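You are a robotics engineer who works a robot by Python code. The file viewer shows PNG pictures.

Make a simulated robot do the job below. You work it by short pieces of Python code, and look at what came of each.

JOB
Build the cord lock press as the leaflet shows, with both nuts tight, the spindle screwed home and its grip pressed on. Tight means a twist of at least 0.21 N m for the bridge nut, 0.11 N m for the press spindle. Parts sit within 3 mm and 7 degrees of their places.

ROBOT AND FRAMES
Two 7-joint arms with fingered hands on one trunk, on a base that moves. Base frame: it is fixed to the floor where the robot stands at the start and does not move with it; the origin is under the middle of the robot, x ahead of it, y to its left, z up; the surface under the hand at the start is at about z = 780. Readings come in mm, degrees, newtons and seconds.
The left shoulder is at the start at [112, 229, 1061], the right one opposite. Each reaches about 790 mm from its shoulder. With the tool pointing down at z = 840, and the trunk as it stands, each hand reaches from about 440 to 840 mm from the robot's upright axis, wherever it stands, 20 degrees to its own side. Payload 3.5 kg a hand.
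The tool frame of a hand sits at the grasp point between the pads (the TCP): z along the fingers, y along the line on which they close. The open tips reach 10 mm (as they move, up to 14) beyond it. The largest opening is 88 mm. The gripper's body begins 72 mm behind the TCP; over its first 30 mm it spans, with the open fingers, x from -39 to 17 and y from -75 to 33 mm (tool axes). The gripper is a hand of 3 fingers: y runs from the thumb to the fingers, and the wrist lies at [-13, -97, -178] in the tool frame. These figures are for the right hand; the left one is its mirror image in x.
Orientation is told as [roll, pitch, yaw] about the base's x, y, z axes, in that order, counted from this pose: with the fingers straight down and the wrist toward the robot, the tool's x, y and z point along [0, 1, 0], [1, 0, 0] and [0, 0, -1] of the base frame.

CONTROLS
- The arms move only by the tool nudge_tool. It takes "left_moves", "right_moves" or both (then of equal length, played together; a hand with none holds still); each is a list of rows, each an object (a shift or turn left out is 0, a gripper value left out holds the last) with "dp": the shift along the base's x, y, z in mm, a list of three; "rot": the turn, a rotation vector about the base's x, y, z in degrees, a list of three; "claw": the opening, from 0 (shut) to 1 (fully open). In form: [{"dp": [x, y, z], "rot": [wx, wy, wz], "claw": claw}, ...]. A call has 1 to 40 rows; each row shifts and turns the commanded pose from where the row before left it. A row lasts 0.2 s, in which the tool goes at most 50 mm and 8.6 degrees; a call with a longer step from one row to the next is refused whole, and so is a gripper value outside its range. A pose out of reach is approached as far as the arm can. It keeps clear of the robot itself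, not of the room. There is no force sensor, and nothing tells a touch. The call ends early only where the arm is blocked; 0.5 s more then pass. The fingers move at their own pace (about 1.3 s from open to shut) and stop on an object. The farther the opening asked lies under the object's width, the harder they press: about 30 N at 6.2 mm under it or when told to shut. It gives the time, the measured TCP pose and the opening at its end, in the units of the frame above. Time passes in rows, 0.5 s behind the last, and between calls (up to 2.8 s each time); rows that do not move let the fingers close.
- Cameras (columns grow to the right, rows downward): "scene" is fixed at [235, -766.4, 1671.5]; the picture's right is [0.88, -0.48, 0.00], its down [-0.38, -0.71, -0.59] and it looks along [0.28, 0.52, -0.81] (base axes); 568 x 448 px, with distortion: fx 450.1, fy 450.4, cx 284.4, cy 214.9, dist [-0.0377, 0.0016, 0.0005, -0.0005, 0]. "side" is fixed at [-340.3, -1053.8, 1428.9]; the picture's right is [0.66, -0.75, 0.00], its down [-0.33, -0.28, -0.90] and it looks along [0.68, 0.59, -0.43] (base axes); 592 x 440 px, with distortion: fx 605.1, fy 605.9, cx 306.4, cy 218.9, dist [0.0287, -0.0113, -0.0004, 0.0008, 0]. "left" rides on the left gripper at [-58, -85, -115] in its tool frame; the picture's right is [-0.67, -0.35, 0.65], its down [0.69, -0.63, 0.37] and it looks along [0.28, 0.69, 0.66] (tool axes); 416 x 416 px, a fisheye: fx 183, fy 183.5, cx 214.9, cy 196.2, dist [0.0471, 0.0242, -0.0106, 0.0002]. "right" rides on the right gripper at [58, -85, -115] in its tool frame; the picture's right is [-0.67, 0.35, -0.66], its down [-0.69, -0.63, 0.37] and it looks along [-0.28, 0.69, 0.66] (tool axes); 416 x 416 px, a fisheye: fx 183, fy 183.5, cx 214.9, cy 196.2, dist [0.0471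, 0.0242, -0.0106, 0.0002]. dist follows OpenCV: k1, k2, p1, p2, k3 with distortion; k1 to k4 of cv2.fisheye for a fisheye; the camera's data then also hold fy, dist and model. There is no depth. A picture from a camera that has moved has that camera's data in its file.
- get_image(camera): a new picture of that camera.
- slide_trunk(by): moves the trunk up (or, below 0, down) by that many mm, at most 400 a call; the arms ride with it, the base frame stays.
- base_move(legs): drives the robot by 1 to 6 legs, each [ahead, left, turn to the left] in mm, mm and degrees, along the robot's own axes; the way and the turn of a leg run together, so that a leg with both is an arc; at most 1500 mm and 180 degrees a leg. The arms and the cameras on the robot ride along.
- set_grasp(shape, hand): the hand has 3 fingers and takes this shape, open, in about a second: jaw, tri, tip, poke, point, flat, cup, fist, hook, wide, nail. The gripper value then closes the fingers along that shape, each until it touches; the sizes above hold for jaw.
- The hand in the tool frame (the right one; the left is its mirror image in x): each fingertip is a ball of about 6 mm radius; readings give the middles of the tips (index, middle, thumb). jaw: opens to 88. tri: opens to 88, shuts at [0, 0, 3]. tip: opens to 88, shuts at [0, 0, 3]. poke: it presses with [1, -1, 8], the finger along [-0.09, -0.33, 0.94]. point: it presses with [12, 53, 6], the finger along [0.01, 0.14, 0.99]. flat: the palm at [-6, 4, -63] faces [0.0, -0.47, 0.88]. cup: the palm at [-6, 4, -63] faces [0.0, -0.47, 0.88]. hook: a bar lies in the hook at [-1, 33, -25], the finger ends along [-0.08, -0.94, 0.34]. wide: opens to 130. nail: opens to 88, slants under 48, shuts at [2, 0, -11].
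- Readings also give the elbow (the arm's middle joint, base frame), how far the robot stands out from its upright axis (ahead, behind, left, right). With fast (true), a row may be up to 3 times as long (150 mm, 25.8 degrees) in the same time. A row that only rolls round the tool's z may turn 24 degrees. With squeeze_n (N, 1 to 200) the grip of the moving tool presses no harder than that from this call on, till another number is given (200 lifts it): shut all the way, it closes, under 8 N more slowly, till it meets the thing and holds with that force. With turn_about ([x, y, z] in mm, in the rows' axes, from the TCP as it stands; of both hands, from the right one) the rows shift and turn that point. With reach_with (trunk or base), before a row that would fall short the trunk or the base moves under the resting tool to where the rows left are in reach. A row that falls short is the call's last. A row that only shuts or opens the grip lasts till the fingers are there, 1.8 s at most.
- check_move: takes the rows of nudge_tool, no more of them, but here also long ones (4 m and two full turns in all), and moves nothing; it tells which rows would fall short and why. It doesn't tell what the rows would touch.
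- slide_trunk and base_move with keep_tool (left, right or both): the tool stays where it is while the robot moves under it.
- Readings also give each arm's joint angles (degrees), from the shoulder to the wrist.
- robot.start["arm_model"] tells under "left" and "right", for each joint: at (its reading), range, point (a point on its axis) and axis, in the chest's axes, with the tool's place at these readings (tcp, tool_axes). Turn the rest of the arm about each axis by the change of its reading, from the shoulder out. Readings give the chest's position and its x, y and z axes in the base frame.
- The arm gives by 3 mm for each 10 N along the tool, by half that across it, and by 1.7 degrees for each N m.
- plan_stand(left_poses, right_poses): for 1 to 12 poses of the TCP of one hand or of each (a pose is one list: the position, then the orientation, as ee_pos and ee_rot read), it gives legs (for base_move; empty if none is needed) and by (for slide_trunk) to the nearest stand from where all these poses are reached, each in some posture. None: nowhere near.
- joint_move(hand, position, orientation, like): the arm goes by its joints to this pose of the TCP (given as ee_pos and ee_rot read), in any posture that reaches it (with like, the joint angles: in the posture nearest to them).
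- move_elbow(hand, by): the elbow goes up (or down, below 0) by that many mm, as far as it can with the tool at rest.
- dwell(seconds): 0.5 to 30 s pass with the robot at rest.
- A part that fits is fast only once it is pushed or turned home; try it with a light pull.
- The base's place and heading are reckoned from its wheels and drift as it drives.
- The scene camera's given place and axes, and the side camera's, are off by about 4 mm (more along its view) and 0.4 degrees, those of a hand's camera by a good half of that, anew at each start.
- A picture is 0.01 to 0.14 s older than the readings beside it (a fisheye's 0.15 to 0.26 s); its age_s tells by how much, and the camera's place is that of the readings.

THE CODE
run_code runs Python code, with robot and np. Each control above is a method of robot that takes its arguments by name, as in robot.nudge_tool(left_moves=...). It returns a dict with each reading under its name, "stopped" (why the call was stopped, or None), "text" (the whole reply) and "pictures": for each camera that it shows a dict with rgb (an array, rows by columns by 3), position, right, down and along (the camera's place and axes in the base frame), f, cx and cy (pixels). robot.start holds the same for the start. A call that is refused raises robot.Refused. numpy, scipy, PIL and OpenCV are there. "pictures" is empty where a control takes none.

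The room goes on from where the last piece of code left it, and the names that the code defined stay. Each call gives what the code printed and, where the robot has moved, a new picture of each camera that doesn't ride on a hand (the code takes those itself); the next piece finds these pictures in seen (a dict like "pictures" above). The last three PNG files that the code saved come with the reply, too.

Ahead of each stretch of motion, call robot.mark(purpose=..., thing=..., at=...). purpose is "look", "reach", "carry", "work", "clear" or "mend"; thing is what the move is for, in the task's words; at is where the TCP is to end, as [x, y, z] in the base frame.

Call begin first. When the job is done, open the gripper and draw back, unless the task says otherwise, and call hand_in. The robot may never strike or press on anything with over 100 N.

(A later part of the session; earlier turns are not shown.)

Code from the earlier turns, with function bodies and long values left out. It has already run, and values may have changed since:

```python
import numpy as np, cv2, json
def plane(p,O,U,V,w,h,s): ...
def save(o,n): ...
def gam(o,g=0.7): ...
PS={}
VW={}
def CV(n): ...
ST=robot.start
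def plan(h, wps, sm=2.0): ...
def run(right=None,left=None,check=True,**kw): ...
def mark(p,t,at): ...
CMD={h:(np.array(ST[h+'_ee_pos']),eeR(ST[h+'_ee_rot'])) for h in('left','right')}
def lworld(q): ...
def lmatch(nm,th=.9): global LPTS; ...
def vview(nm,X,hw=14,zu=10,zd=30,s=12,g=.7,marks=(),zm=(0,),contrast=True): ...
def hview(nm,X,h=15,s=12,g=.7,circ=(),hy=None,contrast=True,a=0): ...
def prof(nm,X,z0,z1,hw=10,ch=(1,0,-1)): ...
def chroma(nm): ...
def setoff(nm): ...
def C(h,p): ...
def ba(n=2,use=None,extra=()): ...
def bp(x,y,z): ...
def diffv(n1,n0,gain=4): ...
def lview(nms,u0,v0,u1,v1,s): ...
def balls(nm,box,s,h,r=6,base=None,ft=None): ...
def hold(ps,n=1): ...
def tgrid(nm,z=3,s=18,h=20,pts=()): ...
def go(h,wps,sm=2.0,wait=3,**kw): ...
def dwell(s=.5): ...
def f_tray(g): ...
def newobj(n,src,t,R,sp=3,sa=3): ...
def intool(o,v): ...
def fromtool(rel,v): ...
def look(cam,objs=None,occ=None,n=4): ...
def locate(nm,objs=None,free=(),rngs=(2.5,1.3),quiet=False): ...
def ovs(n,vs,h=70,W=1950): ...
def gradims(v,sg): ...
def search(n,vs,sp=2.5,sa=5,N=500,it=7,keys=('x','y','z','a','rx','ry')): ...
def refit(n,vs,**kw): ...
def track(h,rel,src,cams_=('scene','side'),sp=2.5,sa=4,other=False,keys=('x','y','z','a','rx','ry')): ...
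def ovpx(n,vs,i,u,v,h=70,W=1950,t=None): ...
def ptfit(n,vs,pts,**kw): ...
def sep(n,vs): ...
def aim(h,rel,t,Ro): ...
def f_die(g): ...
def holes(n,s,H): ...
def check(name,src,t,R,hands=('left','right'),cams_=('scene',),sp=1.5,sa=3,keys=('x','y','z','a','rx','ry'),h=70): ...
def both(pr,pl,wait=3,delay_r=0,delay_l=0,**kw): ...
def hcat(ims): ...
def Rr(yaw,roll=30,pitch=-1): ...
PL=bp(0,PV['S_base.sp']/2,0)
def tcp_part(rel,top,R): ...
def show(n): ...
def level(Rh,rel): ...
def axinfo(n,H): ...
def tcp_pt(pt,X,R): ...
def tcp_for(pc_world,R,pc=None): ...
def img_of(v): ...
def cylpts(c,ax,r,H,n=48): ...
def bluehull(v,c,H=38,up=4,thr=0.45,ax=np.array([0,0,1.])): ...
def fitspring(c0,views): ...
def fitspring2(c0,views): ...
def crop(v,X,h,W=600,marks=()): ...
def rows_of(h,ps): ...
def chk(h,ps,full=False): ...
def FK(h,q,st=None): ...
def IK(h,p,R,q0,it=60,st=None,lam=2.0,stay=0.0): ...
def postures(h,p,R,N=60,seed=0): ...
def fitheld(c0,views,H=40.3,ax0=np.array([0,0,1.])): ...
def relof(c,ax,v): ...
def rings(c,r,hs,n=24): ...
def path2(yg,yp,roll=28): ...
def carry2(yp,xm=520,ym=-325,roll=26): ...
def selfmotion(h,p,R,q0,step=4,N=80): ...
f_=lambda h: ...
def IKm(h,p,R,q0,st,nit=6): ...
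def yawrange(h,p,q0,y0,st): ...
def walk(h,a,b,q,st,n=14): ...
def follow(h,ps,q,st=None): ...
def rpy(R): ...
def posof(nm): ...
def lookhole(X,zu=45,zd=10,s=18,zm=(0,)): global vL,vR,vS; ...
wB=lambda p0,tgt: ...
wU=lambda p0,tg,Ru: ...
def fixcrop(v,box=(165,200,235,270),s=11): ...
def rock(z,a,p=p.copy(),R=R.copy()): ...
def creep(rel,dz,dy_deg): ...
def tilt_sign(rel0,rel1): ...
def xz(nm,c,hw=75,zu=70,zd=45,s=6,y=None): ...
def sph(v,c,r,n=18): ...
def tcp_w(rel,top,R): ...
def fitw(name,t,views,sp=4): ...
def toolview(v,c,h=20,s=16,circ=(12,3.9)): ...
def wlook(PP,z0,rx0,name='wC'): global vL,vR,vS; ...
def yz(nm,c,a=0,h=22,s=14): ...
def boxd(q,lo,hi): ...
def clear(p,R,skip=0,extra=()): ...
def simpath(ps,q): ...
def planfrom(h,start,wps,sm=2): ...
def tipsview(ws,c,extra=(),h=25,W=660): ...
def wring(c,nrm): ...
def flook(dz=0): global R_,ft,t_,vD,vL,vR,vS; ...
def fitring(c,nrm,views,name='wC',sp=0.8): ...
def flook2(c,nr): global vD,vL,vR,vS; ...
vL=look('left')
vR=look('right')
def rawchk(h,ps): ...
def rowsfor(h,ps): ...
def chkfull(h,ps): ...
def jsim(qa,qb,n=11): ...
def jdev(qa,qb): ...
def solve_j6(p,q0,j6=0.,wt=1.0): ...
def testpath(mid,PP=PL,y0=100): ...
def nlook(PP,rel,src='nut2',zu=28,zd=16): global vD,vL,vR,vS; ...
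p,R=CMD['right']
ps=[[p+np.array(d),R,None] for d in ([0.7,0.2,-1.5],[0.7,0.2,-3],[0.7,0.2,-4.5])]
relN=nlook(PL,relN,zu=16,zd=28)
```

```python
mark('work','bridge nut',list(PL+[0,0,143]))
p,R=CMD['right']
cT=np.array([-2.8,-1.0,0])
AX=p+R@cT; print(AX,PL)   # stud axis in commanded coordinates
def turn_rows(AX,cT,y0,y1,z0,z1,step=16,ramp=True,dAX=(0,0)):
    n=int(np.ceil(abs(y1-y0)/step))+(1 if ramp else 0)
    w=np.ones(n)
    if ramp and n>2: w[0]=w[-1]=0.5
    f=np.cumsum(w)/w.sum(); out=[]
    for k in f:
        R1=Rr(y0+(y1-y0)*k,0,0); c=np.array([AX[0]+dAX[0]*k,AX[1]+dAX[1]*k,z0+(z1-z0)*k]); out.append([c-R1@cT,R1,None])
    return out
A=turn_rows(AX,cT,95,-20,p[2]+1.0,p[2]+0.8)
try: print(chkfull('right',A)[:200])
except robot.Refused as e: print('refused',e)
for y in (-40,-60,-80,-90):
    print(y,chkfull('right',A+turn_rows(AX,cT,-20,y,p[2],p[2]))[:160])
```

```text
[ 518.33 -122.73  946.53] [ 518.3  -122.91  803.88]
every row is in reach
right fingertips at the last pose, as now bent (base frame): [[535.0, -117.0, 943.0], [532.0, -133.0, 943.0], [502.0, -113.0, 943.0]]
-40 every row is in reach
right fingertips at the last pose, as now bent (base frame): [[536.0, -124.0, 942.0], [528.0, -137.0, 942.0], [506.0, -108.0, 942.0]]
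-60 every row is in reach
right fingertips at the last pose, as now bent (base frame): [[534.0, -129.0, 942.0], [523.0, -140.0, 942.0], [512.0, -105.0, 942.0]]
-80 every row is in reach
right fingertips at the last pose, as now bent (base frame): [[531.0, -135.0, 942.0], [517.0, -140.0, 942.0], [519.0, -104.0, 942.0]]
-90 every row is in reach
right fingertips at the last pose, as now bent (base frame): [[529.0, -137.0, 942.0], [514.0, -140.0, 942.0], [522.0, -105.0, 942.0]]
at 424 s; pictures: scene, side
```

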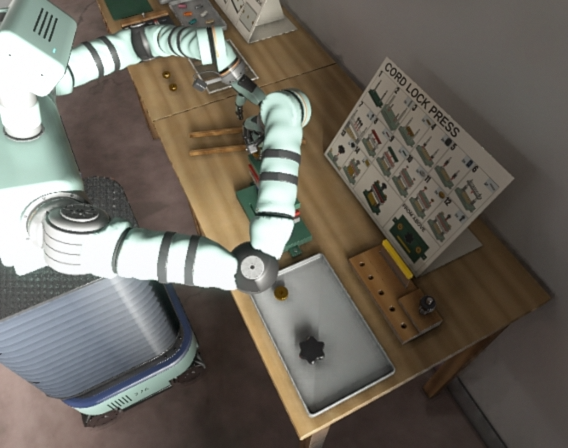

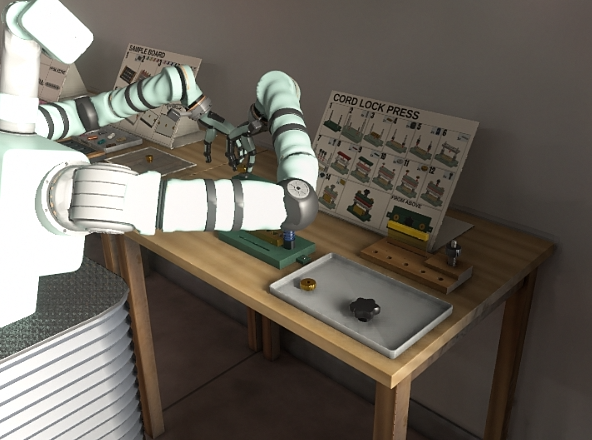

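```python
A=turn_rows(AX,cT,95,-10,p[2]+1.0,p[2]+0.8,step=15)
try:
    r=run(right=hold(A,3))
except robot.Refused as e:
    print('refused',e)
else:
    print(ST['right_joint angles'])
    relN=nlook(PL,relN,zu=16,zd=28)
```

```text
t 426.2 right [518.7, -119.2, 947.9] [0.0, -0.3, -10.1] err [-1.1   0.94  0.57] [-0.05 -0.3  -0.1 ] w 20.9 [[8.0, 12.9, 3.5], [-6.8, 17.2, 2.8], [0.1, -19.4, 2.1]]
[103.6, 61.5, -64.3, 123.2, 107.0, -119.8, 132.8]
{'right423': (197, 0.25)}
right423 res [ 0.26 -0.84 -1.1  -0.02 -0.25 -0.02] true [ 519.68 -120.1   946.58] off [-0.12  0.04 -0.75] [-0.02 -0.52 -0.13]
{'left426': (250, 0.16)}
left426 res [-0.59  0.63  0.07  0.17  0.03  0.12] true [562.32  -8.55 927.36] off [-1.68  1.45  2.36] [ 0.16 -0.01  0.23]
{'right423': (31, 0.2), 'side425': (3, 0.76), 'left426': (36, 0.12)}
nut2_423 {'x': 517.59, 'y': -122.82, 'z': 953.54, 'a': -54.81, 'rx': -0.17, 'ry': 0.2}
in tool [-3.03 -1.52 -6.98] [ 0.72 -0.35 44.68] {'right423': 31, 'scene424': 0, 'side425': 3, 'left426': 36}
top [-0.71  0.09  6.46] bottom [-0.78  0.11 -8.54]
at 426 s; pictures: scene, side, a.png, b.png
```

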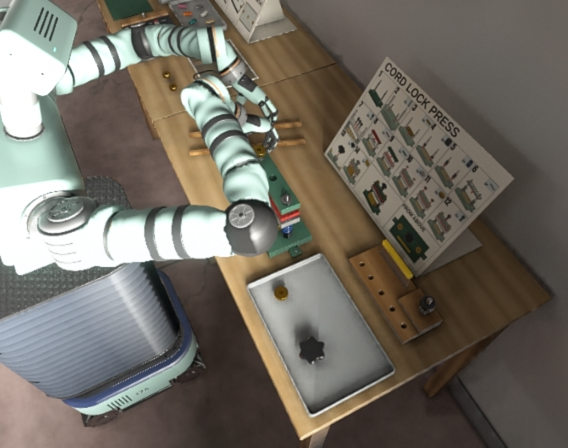

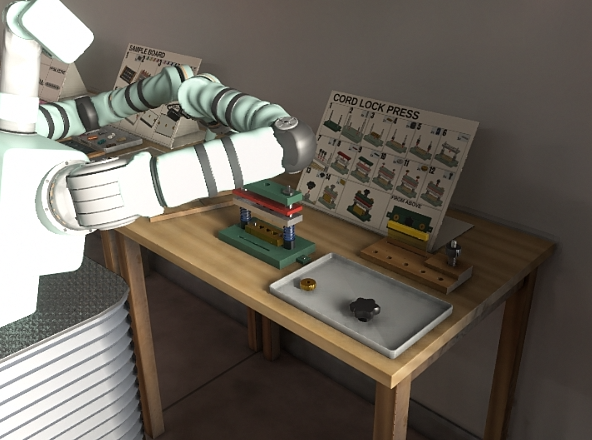

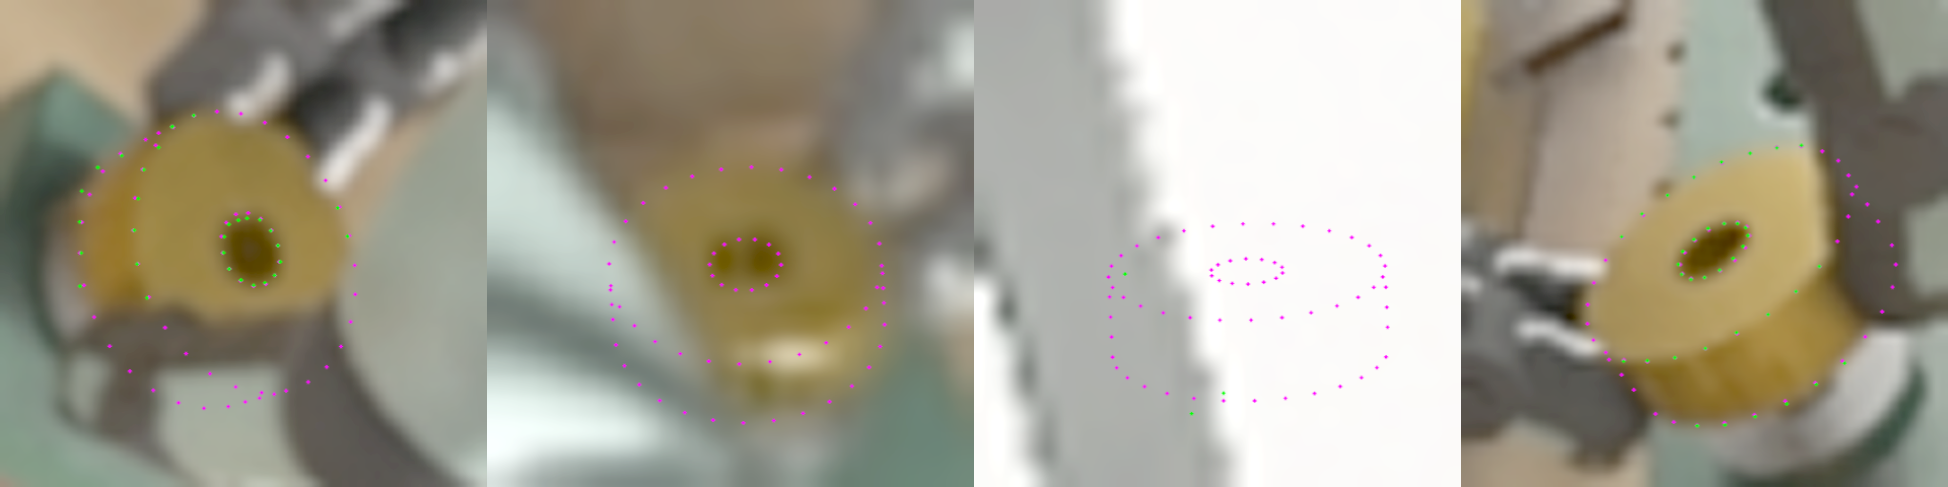

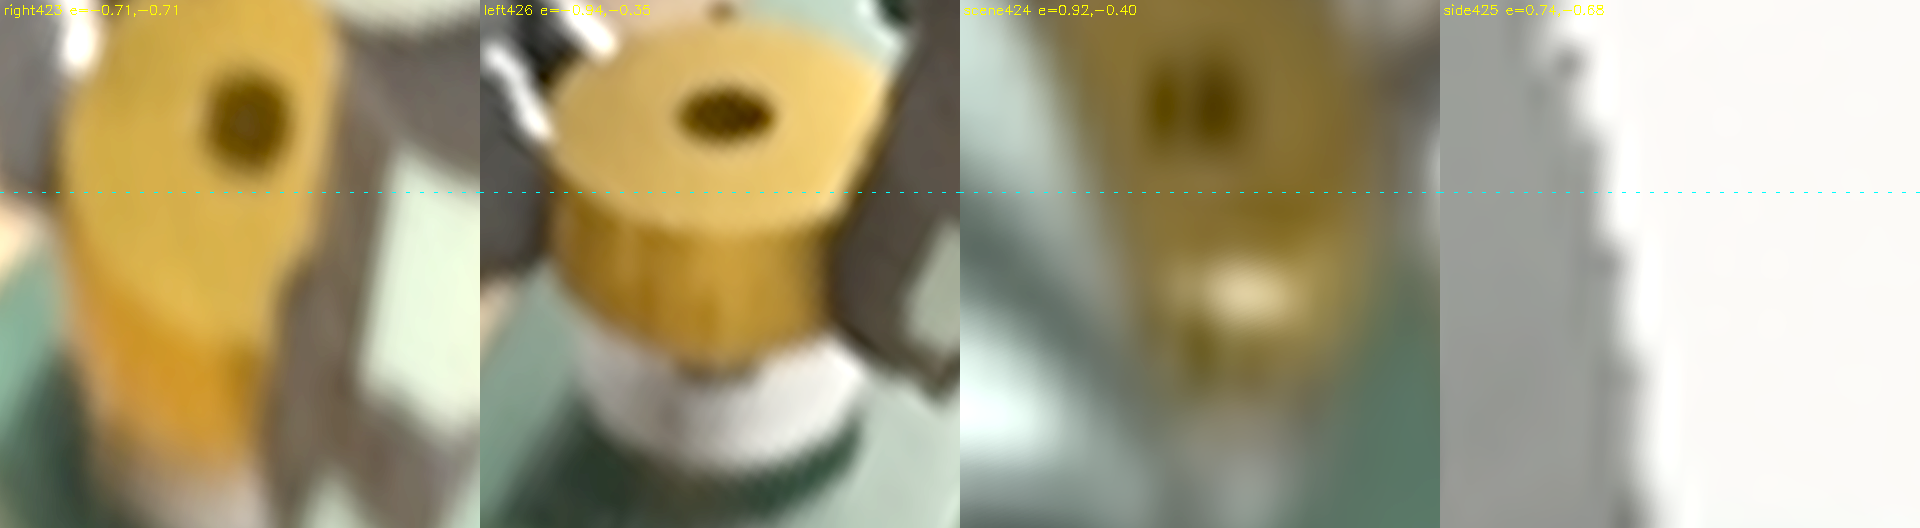

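```python
AX=np.array([517.8,-122.9]); cT=np.array([-0.6,-0.8,0])
def nuttop(PP,ztop,src='nut2',views=None,xy=None):
    global vR,vL
    n='nutF'; xy=PP[:2] if xy is None else xy
    newobj(n,src,np.array([xy[0],xy[1],ztop]),np.eye(3),1.5,1)
    for k in('a','rx','ry'): PS[n+'.'+k]=0
    vR=look('right'); VW[vR]['occ']=VW[vR]['occ']+[n]; locate(vR,quiet=True); VW[vR]['occ'].remove(n)
    vL=look('left'); VW[vL]['occ']=VW[vL]['occ']+[n]; locate(vL,quiet=True); VW[vL]['occ'].remove(n)
    ws=[vR,vL]
    for w in ws: VW[w]['objs']=VW[w]['objs']+[n]
    refit(n,ws,sp=1.5,sa=1,keys=('x','y','z'))
    t=posof(n); print('top over stud top',t-PP-[0,0,143.2])
    save(hcat([cv2.resize(gam(ovs(n,[w],26),.7),(480,480)) for w in ws]+[cv2.resize(vview(w,PP+[0,0,143.2],hw=20,zu=14,zd=26,s=12),(480,480)) for w in ws]),'a.png')
    return t
def cycle(AX,cT,ya,yb,z0,z1,opn=0.46,sq=12,left=None,step=21):
    p,R=CMD['right']; y_=rpy(R)[2]
    A=[[p,R,opn]]
    back=turn_rows(AX,cT,y_,ya,p[2],z0,step=23)
    A+=back+[[back[-1][0],back[-1][1],None],[back[-1][0],back[-1][1],0.0]]
    A+=turn_rows(AX,cT,ya,yb,z0,z1,step=step)
    A=hold(A,2)
    if left is not None:
        L=[[CMD['left'][0],CMD['left'][1],None]]+left; L=hold(L,len(A)-len(L)); return run(right=A,left=L,squeeze_n=sq)
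    return run(right=A,squeeze_n=sq)
PO2=np.array([566,70,925.])
pl=plan('left',[(PO2,None,18)]); print(len(pl))
r=cycle(AX,cT,105,-75,949.0,948.0,left=pl)
print(ST['right_joint angles'],ST['right_elbow'])
t=nuttop(PL,952.8)
```

```text
7
Traceback (most recent call last):
  File "code234", line 27, in <module>
    r=cycle(AX,cT,105,-75,949.0,948.0,left=pl)
  File "code234", line 23, in cycle
    L=[[CMD['left'][0],CMD['left'][1],None]]+left; L=hold(L,len(A)-len(L)); return run(right=A,left=L,squeeze_n=sq)
                                                                                   ~~~^^^^^^^^^^^^^^^^^^^^^^^^^^^^^
Refused: row 2 steps farther than a row can; nothing moved
at 426 s; pictures: scene, side
```

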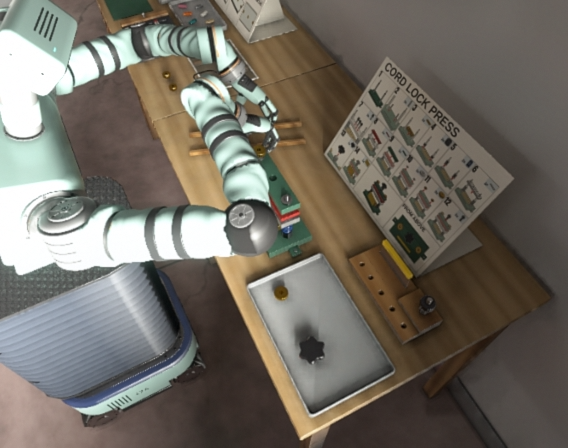

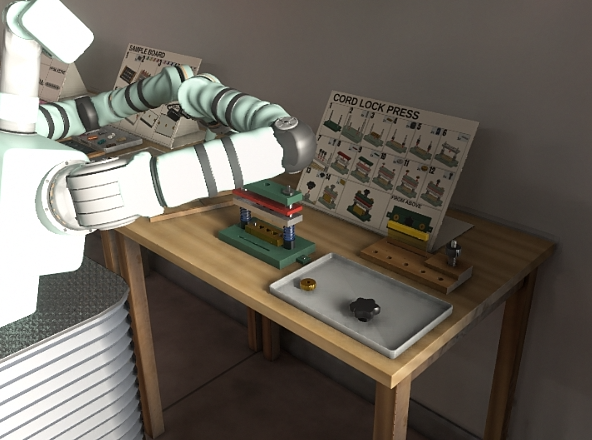

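```python
def cycle(AX,cT,ya,yb,z0,z1,opn=0.46,sq=12,left=None,step=21,wait=2):
    p,R=CMD['right']; y_=rpy(R)[2]
    A=[[p,R,opn]]
    back=turn_rows(AX,cT,y_,ya,p[2],z0,step=23)
    e0=p-(np.array([AX[0],AX[1],p[2]])-R@cT); n=len(back)
    for i,b in enumerate(back): b[0]=b[0]+e0*max(0,1-(i+1)/min(n,5))
    A+=back+[[back[-1][0],back[-1][1],None],[back[-1][0],back[-1][1],0.0]]
    A+=turn_rows(AX,cT,ya,yb,z0,z1,step=step)
    A=hold(A,wait)
    if left is not None:
        L=[[CMD['left'][0],CMD['left'][1],None]]+left; L=hold(L,len(A)-len(L)); return run(right=A,left=L,squeeze_n=sq)
    return run(right=A,squeeze_n=sq)
r=cycle(AX,cT,105,-75,949.0,948.0,left=pl)
print(ST['right_joint angles'],ST['right_elbow'])
t=nuttop(PL,952.8)
```

```text
t 433.3 right [518.3, -124.0, 945.1] [-0.2, -0.1, -74.9] err [-0.29 -0.48 -2.9 ] [-0.15  0.17  0.1 ] w 22.2 [[7.7, 16.4, 4.0], [-8.6, 16.3, 3.1], [-0.2, -20.0, 2.0]]
t 433.3 left [565.1, 71.0, 927.4] [0.0, 0.0, -49.9] err [-0.9  1.   2.4] [0.  0.  0.1] w 64.3 [[-4.9, 36.7, 3.5], [10.4, 37.0, 2.6], [-0.3, -37.3, 3.2]]
[153.5, 36.7, -129.1, 101.0, 146.5, -99.1, 172.8] [328.0, -232.8, 1274.8]
true [ 517.15 -123.01  946.59] off [-1.43  0.51 -1.41] [0.03 0.33 0.12]
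true [565.01  72.04 927.91] off [-0.99  2.04  2.91] [0.18 0.03 0.19]
{'right427': (39, 0.19), 'left428': (16, 0.33)}
nutF {'x': 517.87, 'y': -123.67, 'z': 953.05, 'a': 0.0, 'rx': 0.0, 'ry': 0.0}
in tool [ 0.49  0.81 -6.46] [ -0.3    0.19 -74.88] {'right427': 39, 'left428': 16}
top over stud top [-0.43 -0.76  5.97]
at 433 s; pictures: scene, side, a.png
```

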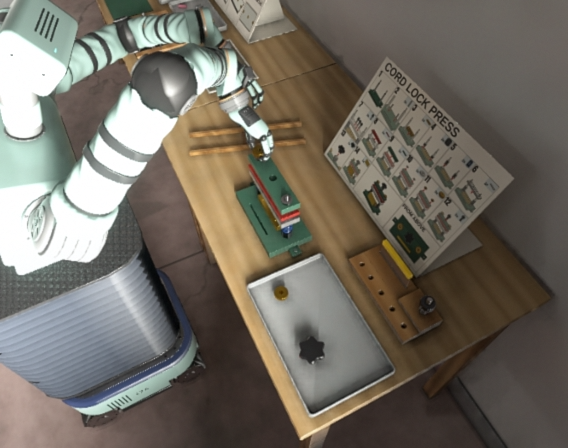

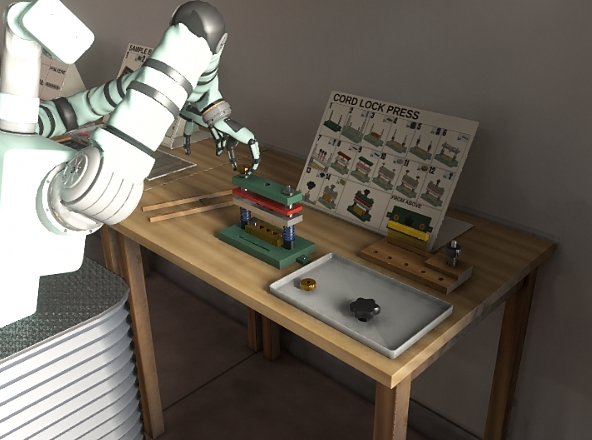

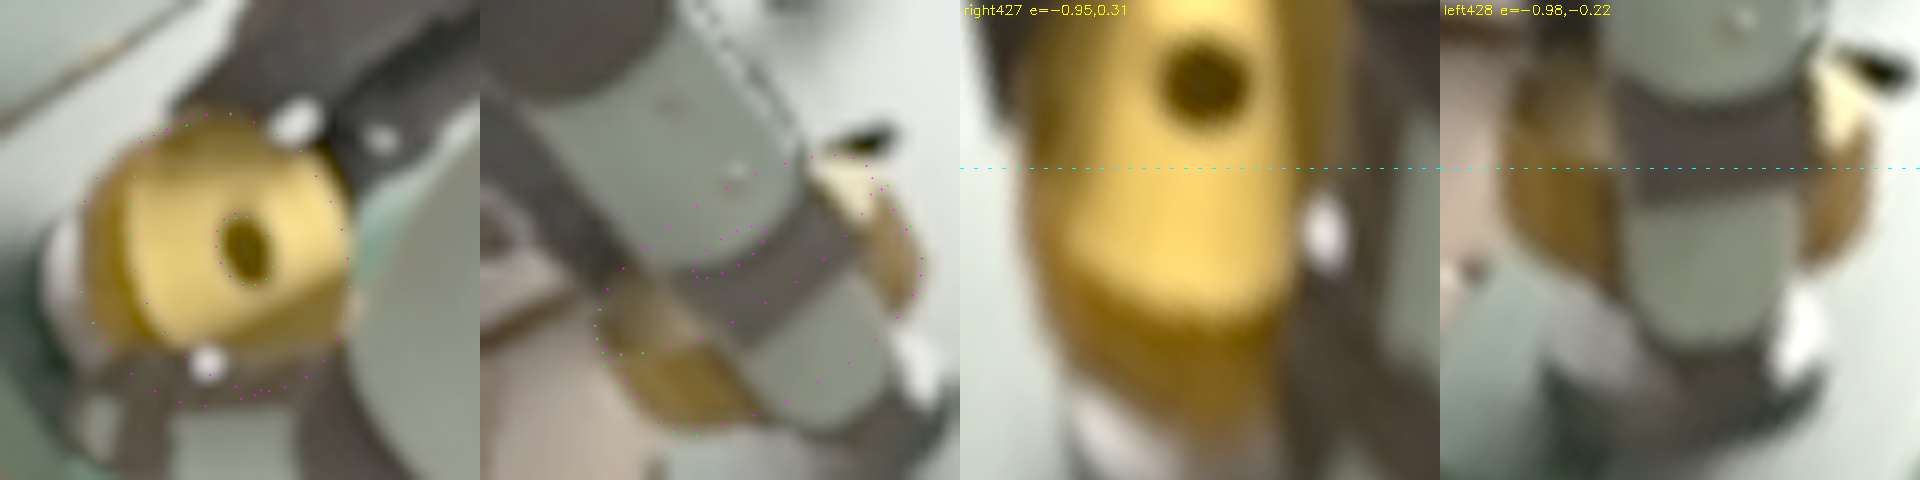

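```python
zt=953.0
for k in range(3):
    z0=zt-5.5+1.4
    r=cycle(AX,cT,108,-70,z0,z0-0.8,wait=2)
    t=nuttop(PL,zt-0.6); zt-=0.62
    print(ST['right_joint angles'])
vD=look('side'); save(hcat([vview(vD,PL+[0,0,143.2],hw=22,zu=14,zd=26,s=14)]),'b.png')
```

```text
t 440.2 right [518.8, -124.5, 947.2] [0.1, 0.2, -69.9] err [ 0.16 -1.05 -0.9 ] [ 0.22 -0.03  0.1 ] w 22.4 [[8.3, 15.7, 4.7], [-8.6, 16.3, 3.1], [-0.3, -21.1, 1.7]]
true [ 517.38 -123.51  948.06] off [-1.26 -0.06 -0.04] [0.34 0.24 0.36]
true [564.38  71.74 927.66] off [-1.62  1.74  2.66] [0.17 0.   0.19]
{'right429': (37, 0.3), 'left430': (14, 0.37)}
nutF {'x': 517.99, 'y': -123.43, 'z': 952.56, 'a': 0.0, 'rx': 0.0, 'ry': 0.0}
in tool [ 0.59  0.1  -4.5 ] [ -0.42  -0.15 -69.64] {'right429': 37, 'left430': 14}
top over stud top [-0.31 -0.51  5.48]
[154.4, 38.2, -128.9, 103.3, 142.5, -96.4, 169.1]
t 447.0 right [519.6, -124.0, 946.2] [0.2, -0.3, -70.1] err [ 0.96 -0.55 -1.28] [-0.21 -0.29 -0.1 ] w 22.4 [[8.9, 14.7, 2.8], [-8.6, 16.3, 3.1], [1.5, -20.0, 2.3]]
true [ 519.14 -122.86  947.74] off [0.51 0.59 0.26] [0.06 0.03 0.22]
true [565.01  71.83 926.87] off [-0.99  1.83  1.87] [0.15 0.04 0.2 ]
{'right431': (34, 0.29), 'left432': (17, 0.57)}
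nutF {'x': 517.88, 'y': -123.67, 'z': 951.75, 'a': 0.0, 'rx': 0.0, 'ry': 0.0}
in tool [-1.47  0.32 -4.01] [ -0.06  -0.03 -69.78] {'right431': 34, 'left432': 17}
top over stud top [-0.42 -0.76  4.67]
[153.0, 38.4, -127.7, 103.1, 142.0, -97.8, 170.6]
t 453.8 right [518.8, -123.5, 946.3] [0.4, 0.0, -70.1] err [ 0.16 -0.05 -0.56] [ 0.14 -0.38 -0.1 ] w 22.9 [[8.9, 14.7, 2.8], [-8.6, 17.4, 3.3], [0.1, -19.4, 1.6]]
true [ 518.31 -122.31  946.42] off [-0.33  1.14 -0.44] [ 0.13 -0.06  0.17]
true [565.02  71.8  926.96] off [-0.98  1.8   1.96] [0.14 0.03 0.21]
{'right433': (36, 0.35), 'left434': (13, 0.59)}
nutF {'x': 518.03, 'y': -122.96, 'z': 952.09, 'a': 0.0, 'rx': 0.0, 'ry': 0.0}
in tool [-0.47  0.51 -5.67] [ -0.02  -0.15 -69.83] {'right433': 36, 'left434': 13}
top over stud top [-0.26 -0.05  5.02]
[153.9, 37.8, -128.9, 103.4, 141.9, -96.0, 169.8]
at 454 s; pictures: scene, side, a.png, b.png
```

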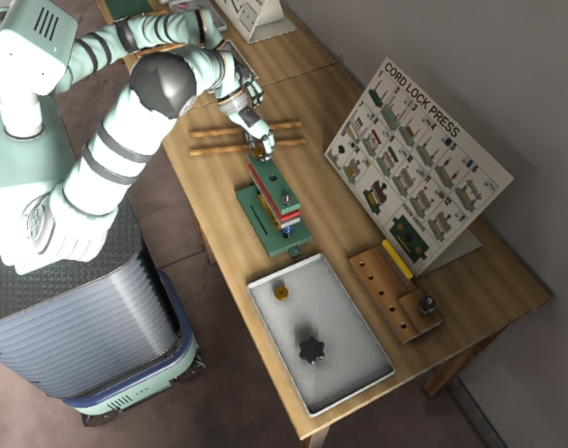

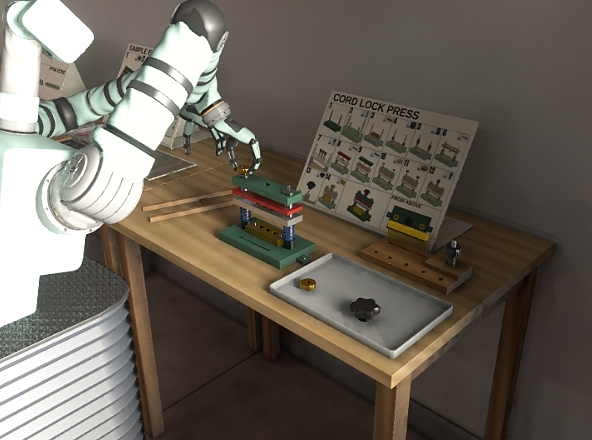

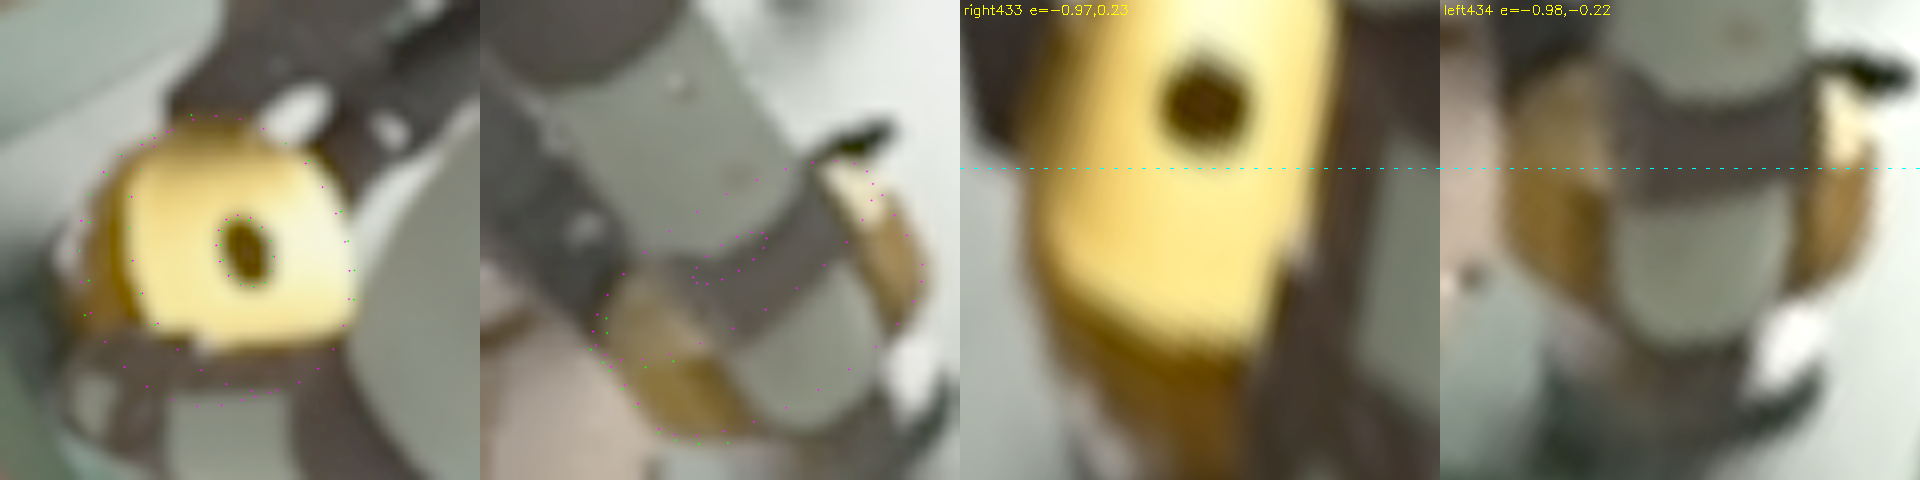

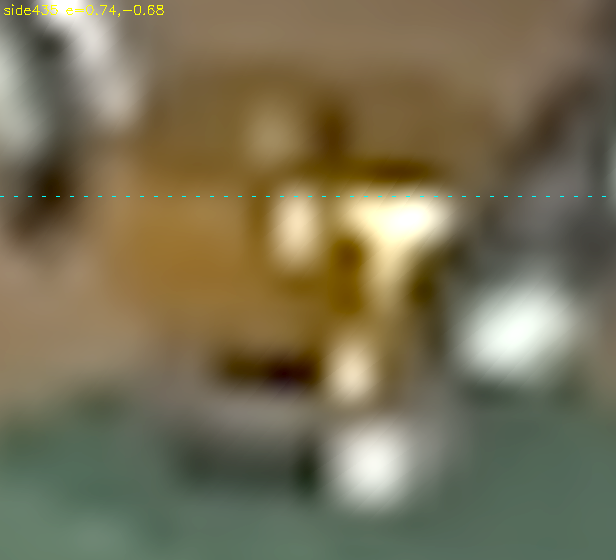

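```python
def prof(v,X,e0,e1,zu,zd,ref=None,s=10):
    q=dict(CV(ref or v)); q['rgb']=CV(v)['rgb']; X=np.array(X,float); d=X-q['position'];d[2]=0;d/=np.linalg.norm(d);e=np.array([d[1],-d[0],0])
    o=plane(q,X+e*e0+[0,0,zu],e,[0,0,-1],e1-e0,zu+zd,s).astype(float); return o.mean(1)
def edgez(pr,zu,za,zb,f,s=10):
    y=f(pr); g=np.abs(np.gradient(cv2.GaussianBlur(y[:,None],(1,0),0,sigmaY=3).ravel())); i0,i1=int((zu-za)*s),int((zu-zb)*s)
    w=g[i0:i1]; k=np.argmax(w); a=max(0,k-12); b=min(len(w),k+13); ww=np.maximum(w[a:b]-0.5*w[k],0); return zu-(i0+(ww*np.arange(a,b)).sum()/ww.sum())/s
yel=lambda pr:(pr[:,0]-pr[:,2])/(pr.sum(1)+30); lum=lambda pr:pr.sum(1)
X=PL+[0,0,143.2]
for w in ('left428','left430','left432','left434'):
    pr=prof(w,X,-13,-10,14,30,'left434'); pr2=prof(w,X,-10,-7,14,30,'left434')
    print(w,'knurl bottom',round(edgez(pr,14,-4,-13,yel),2),'shadow edge',round(edgez(pr2,14,-19,-27,lum),2))
save(hcat([vview(w,X,hw=20,zu=14,zd=30,s=12) for w in ('left428','left430','left432','left434')]),'a.png')
```

```text
left428 knurl bottom -7.63 shadow edge -19.16
left430 knurl bottom -8.38 shadow edge -19.18
left432 knurl bottom -8.05 shadow edge -26.23
left434 knurl bottom -8.74 shadow edge -26.25
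at 454 s; pictures: a.png
```

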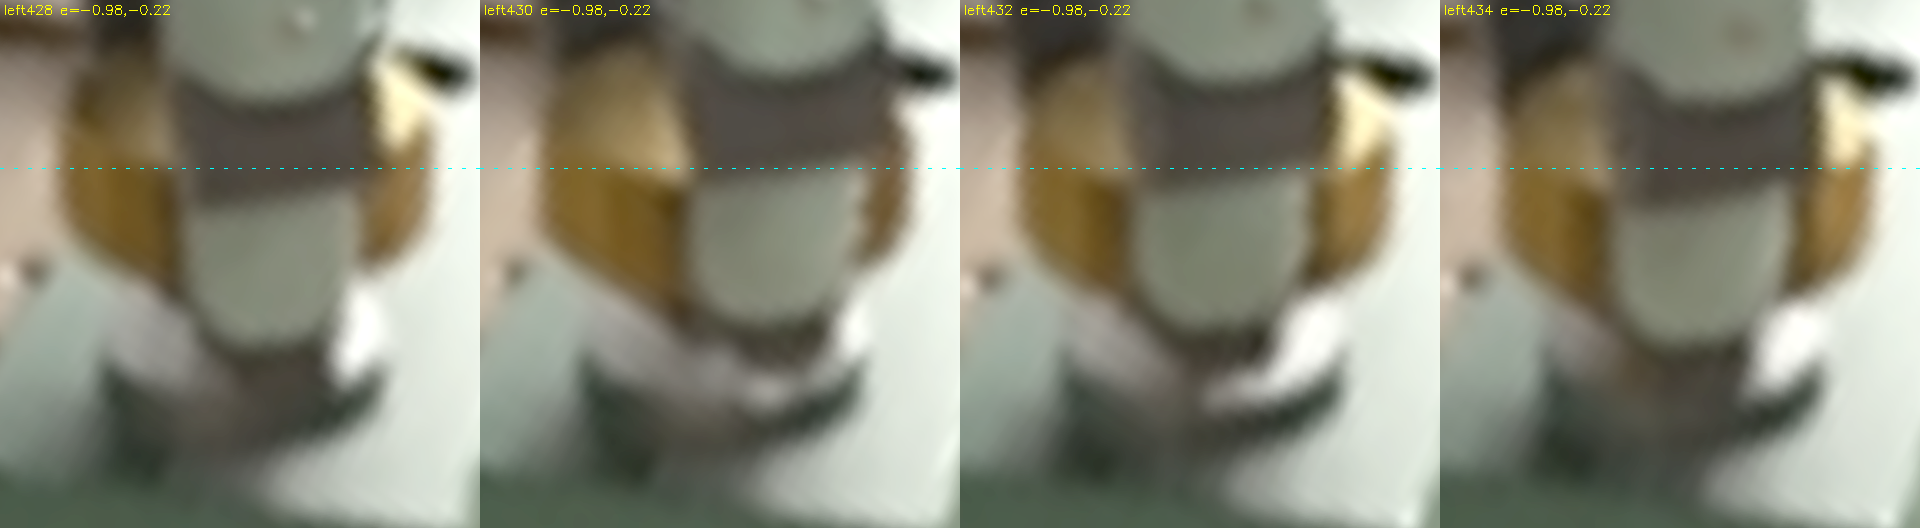

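```python
def kb(w,X,e0=-13,e1=-10,za=-4,zb=-14): return round(edgez(prof(w,X,e0,e1,14,30),14,za,zb,yel),2)
def holez(w,X,za=12,zb=-2):
    q=CV(w);d=X-q['position'];d[2]=0;d/=np.linalg.norm(d);e=np.array([d[1],-d[0],0])
    o=plane(q,X-e*6+[0,0,za],e,[0,0,-1],12,za-zb,10).astype(float).sum(2); th=(np.percentile(o,3)+np.percentile(o,75))/2
    wgt=np.maximum(th-o,0); return round(za-(wgt.sum(1)*np.arange(o.shape[0])).sum()/wgt.sum()/10,2)
X=PL+[0,0,143.2]
print([kb(w,X) for w in ('left428','left430','left432','left434')],[holez(w,X) for w in ('right427','right429','right431','right433')])
zt=951.1
for k in range(2):
    z0=zt-5.5+1.0
    r=cycle(AX,cT,108,-70,z0,z0-0.8,wait=2)
    t=nuttop(PL,zt-0.6); zt-=0.62
    print('knurl',kb(vL,X),'hole',holez(vR,X))
vD=look('side'); save(hcat([vview(vD,PL+[0,0,143.2],hw=22,zu=14,zd=26,s=14)]),'b.png')
```

```text
[np.float64(-6.88), np.float64(-7.41), np.float64(-8.16), np.float64(-8.74)] [np.float64(6.98), np.float64(6.33), np.float64(5.69), np.float64(5.12)]
t 460.5 right [518.7, -123.1, 946.2] [0.4, 0.0, -70.1] err [0.06 0.35 0.4 ] [ 0.14 -0.38 -0.1 ] w 21.4 [[8.4, 15.5, 4.1], [-7.5, 17.2, 4.2], [1.6, -19.0, 2.4]]
true [ 518.44 -122.28  946.27] off [-0.2   1.16  0.47] [ 0.02 -0.13  0.24]
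true [564.95  71.44 927.04] off [-1.05  1.44  2.04] [0.17 0.04 0.2 ]
{'right436': (34, 0.29), 'left437': (16, 0.42)}
nutF {'x': 517.85, 'y': -123.98, 'z': 950.25, 'a': 0.0, 'rx': 0.0, 'ry': 0.0}
in tool [-1.13  1.39 -3.99] [  0.1   -0.09 -69.76] {'right436': 34, 'left437': 16}
top over stud top [-0.45 -1.07  3.17]
knurl -9.47 hole 4.58
t 467.2 right [517.5, -123.6, 943.7] [0.0, 0.0, -70.2] err [-1.14 -0.15 -1.48] [ 0.   0.  -0.2] w 20.4 [[8.4, 15.5, 4.1], [-8.4, 16.7, 3.0], [0.1, -20.6, 3.2]]
true [ 517.52 -122.84  945.18] off [-1.12  0.61  0.  ] [0.03 0.12 0.1 ]
true [564.6   71.1  927.41] off [-1.4   1.1   2.41] [0.2  0.02 0.2 ]
{'right438': (38, 0.3), 'left439': (14, 0.44)}
nutF {'x': 518.28, 'y': -122.98, 'z': 950.73, 'a': 0.0, 'rx': 0.0, 'ry': 0.0}
in tool [ 0.66  0.39 -5.55] [ -0.13   0.05 -69.9 ] {'right438': 38, 'left439': 14}
top over stud top [-0.02 -0.06  3.65]
knurl -10.49 hole 4.72
at 467 s; pictures: scene, side, a.png, b.png
```

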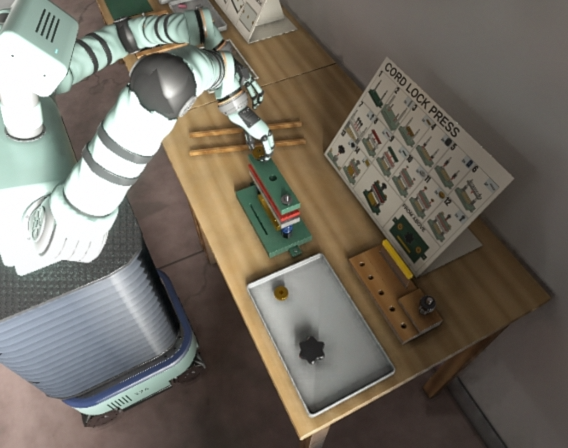

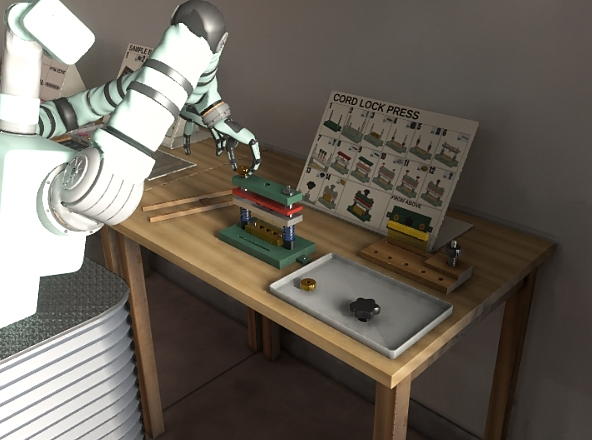

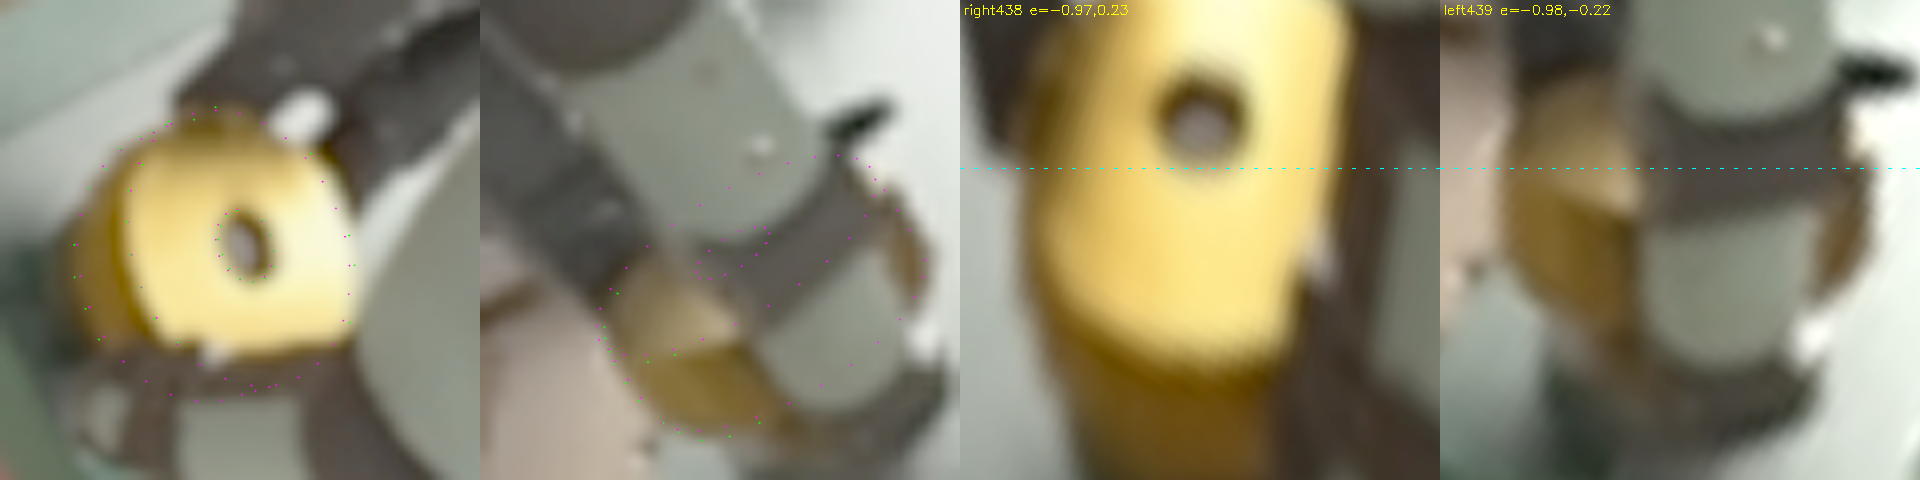

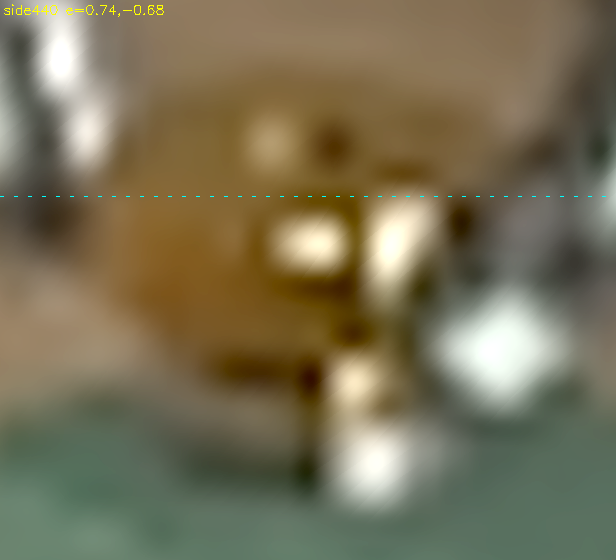

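```python
zt=949.9
z0=zt-5.5+1.0
r=cycle(AX,cT,108,-70,z0,z0-0.7,wait=2)
t=nuttop(PL,zt-0.6); zt-=0.62
print('knurl',kb(vL,X,zb=-16),'hole',holez(vR,X))
vD=look('side'); save(hcat([vview(vD,PL+[0,0,143.2],hw=22,zu=14,zd=26,s=14)]),'b.png')
```

```text
t 474.5 right [517.3, -124.0, 943.2] [0.1, 0.1, -70.1] err [-1.34 -0.55 -1.5 ] [ 0.13 -0.06 -0.1 ] w 20.1 [[7.6, 15.3, 4.2], [-8.0, 15.6, 3.1], [0.8, -19.5, 1.9]]
true [ 517.33 -123.42  944.96] off [-1.31  0.02  0.26] [0.21 0.22 0.26]
true [564.9   70.79 927.  ] off [-1.1   0.79  2.  ] [0.2  0.05 0.19]
{'right441': (38, 0.23), 'left442': (15, 0.48)}
nutF {'x': 518.34, 'y': -122.65, 'z': 950.5, 'a': 0.0, 'rx': 0.0, 'ry': 0.0}
in tool [ 1.21 -0.41 -5.53] [ -0.32  -0.06 -69.74] {'right441': 38, 'left442': 15}
top over stud top [0.04 0.26 3.42]
knurl -11.06 hole 4.76
at 475 s; pictures: scene, side, a.png, b.png
```

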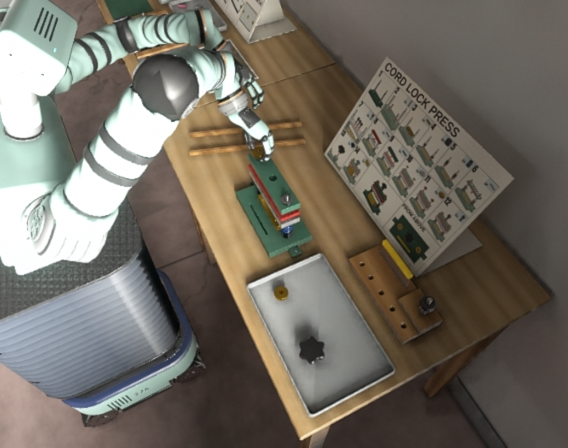

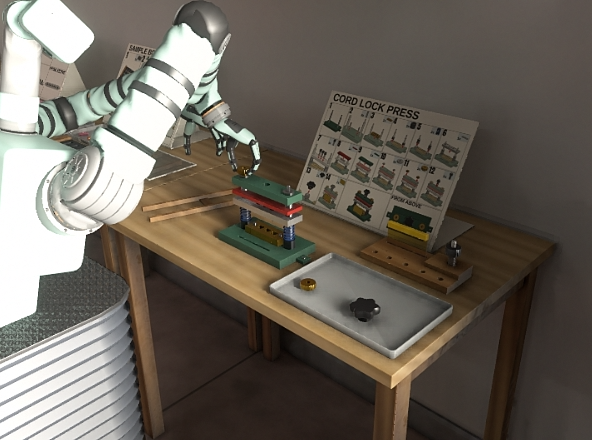

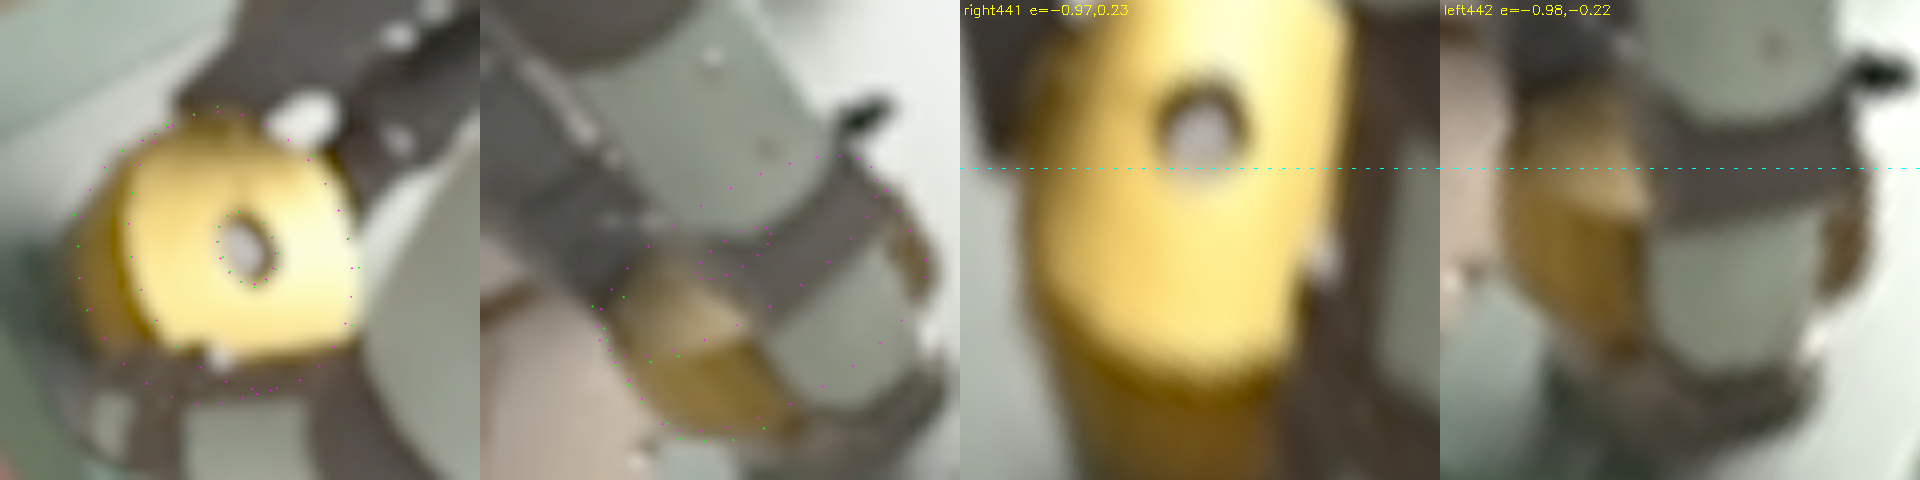

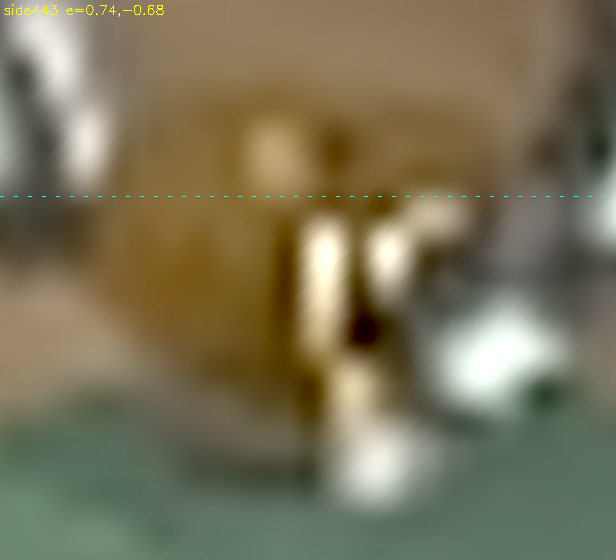

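```python
zt=949.4
z0=zt-5.5+1.0
r=cycle(AX,cT,108,-70,z0,z0-0.5,wait=2)
t=nuttop(PL,zt-0.4)
print('knurl',kb(vL,X,zb=-16),'hole',holez(vR,X))
vD=look('side'); save(hcat([vview(vD,PL+[0,0,143.2],hw=22,zu=14,zd=26,s=14)]),'b.png')
```

```text
t 481.8 right [522.0, -123.4, 942.3] [0.5, -0.1, -70.2] err [ 3.36  0.05 -2.1 ] [ 0.08 -0.5  -0.2 ] w 20.1 [[8.6, 11.9, 3.9], [-7.6, 17.0, 3.8], [0.1, -19.7, 1.3]]
true [ 521.06 -121.95  943.61] off [ 2.42  1.49 -0.79] [ 0.1  -0.13  0.07]
true [565.79  71.2  926.76] off [-0.21  1.2   1.76] [0.19 0.1  0.19]
{'right444': (31, 0.31), 'left445': (20, 0.23)}
nutF {'x': 518.1, 'y': -124.14, 'z': 948.63, 'a': 0.0, 'rx': 0.0, 'ry': 0.0}
in tool [-3.51  1.04 -5.03] [  0.05  -0.17 -69.93] {'right444': 31, 'left445': 20}
top over stud top [-0.19 -1.23  1.55]
knurl -10.77 hole 5.04
at 482 s; pictures: scene, side, a.png, b.png
```

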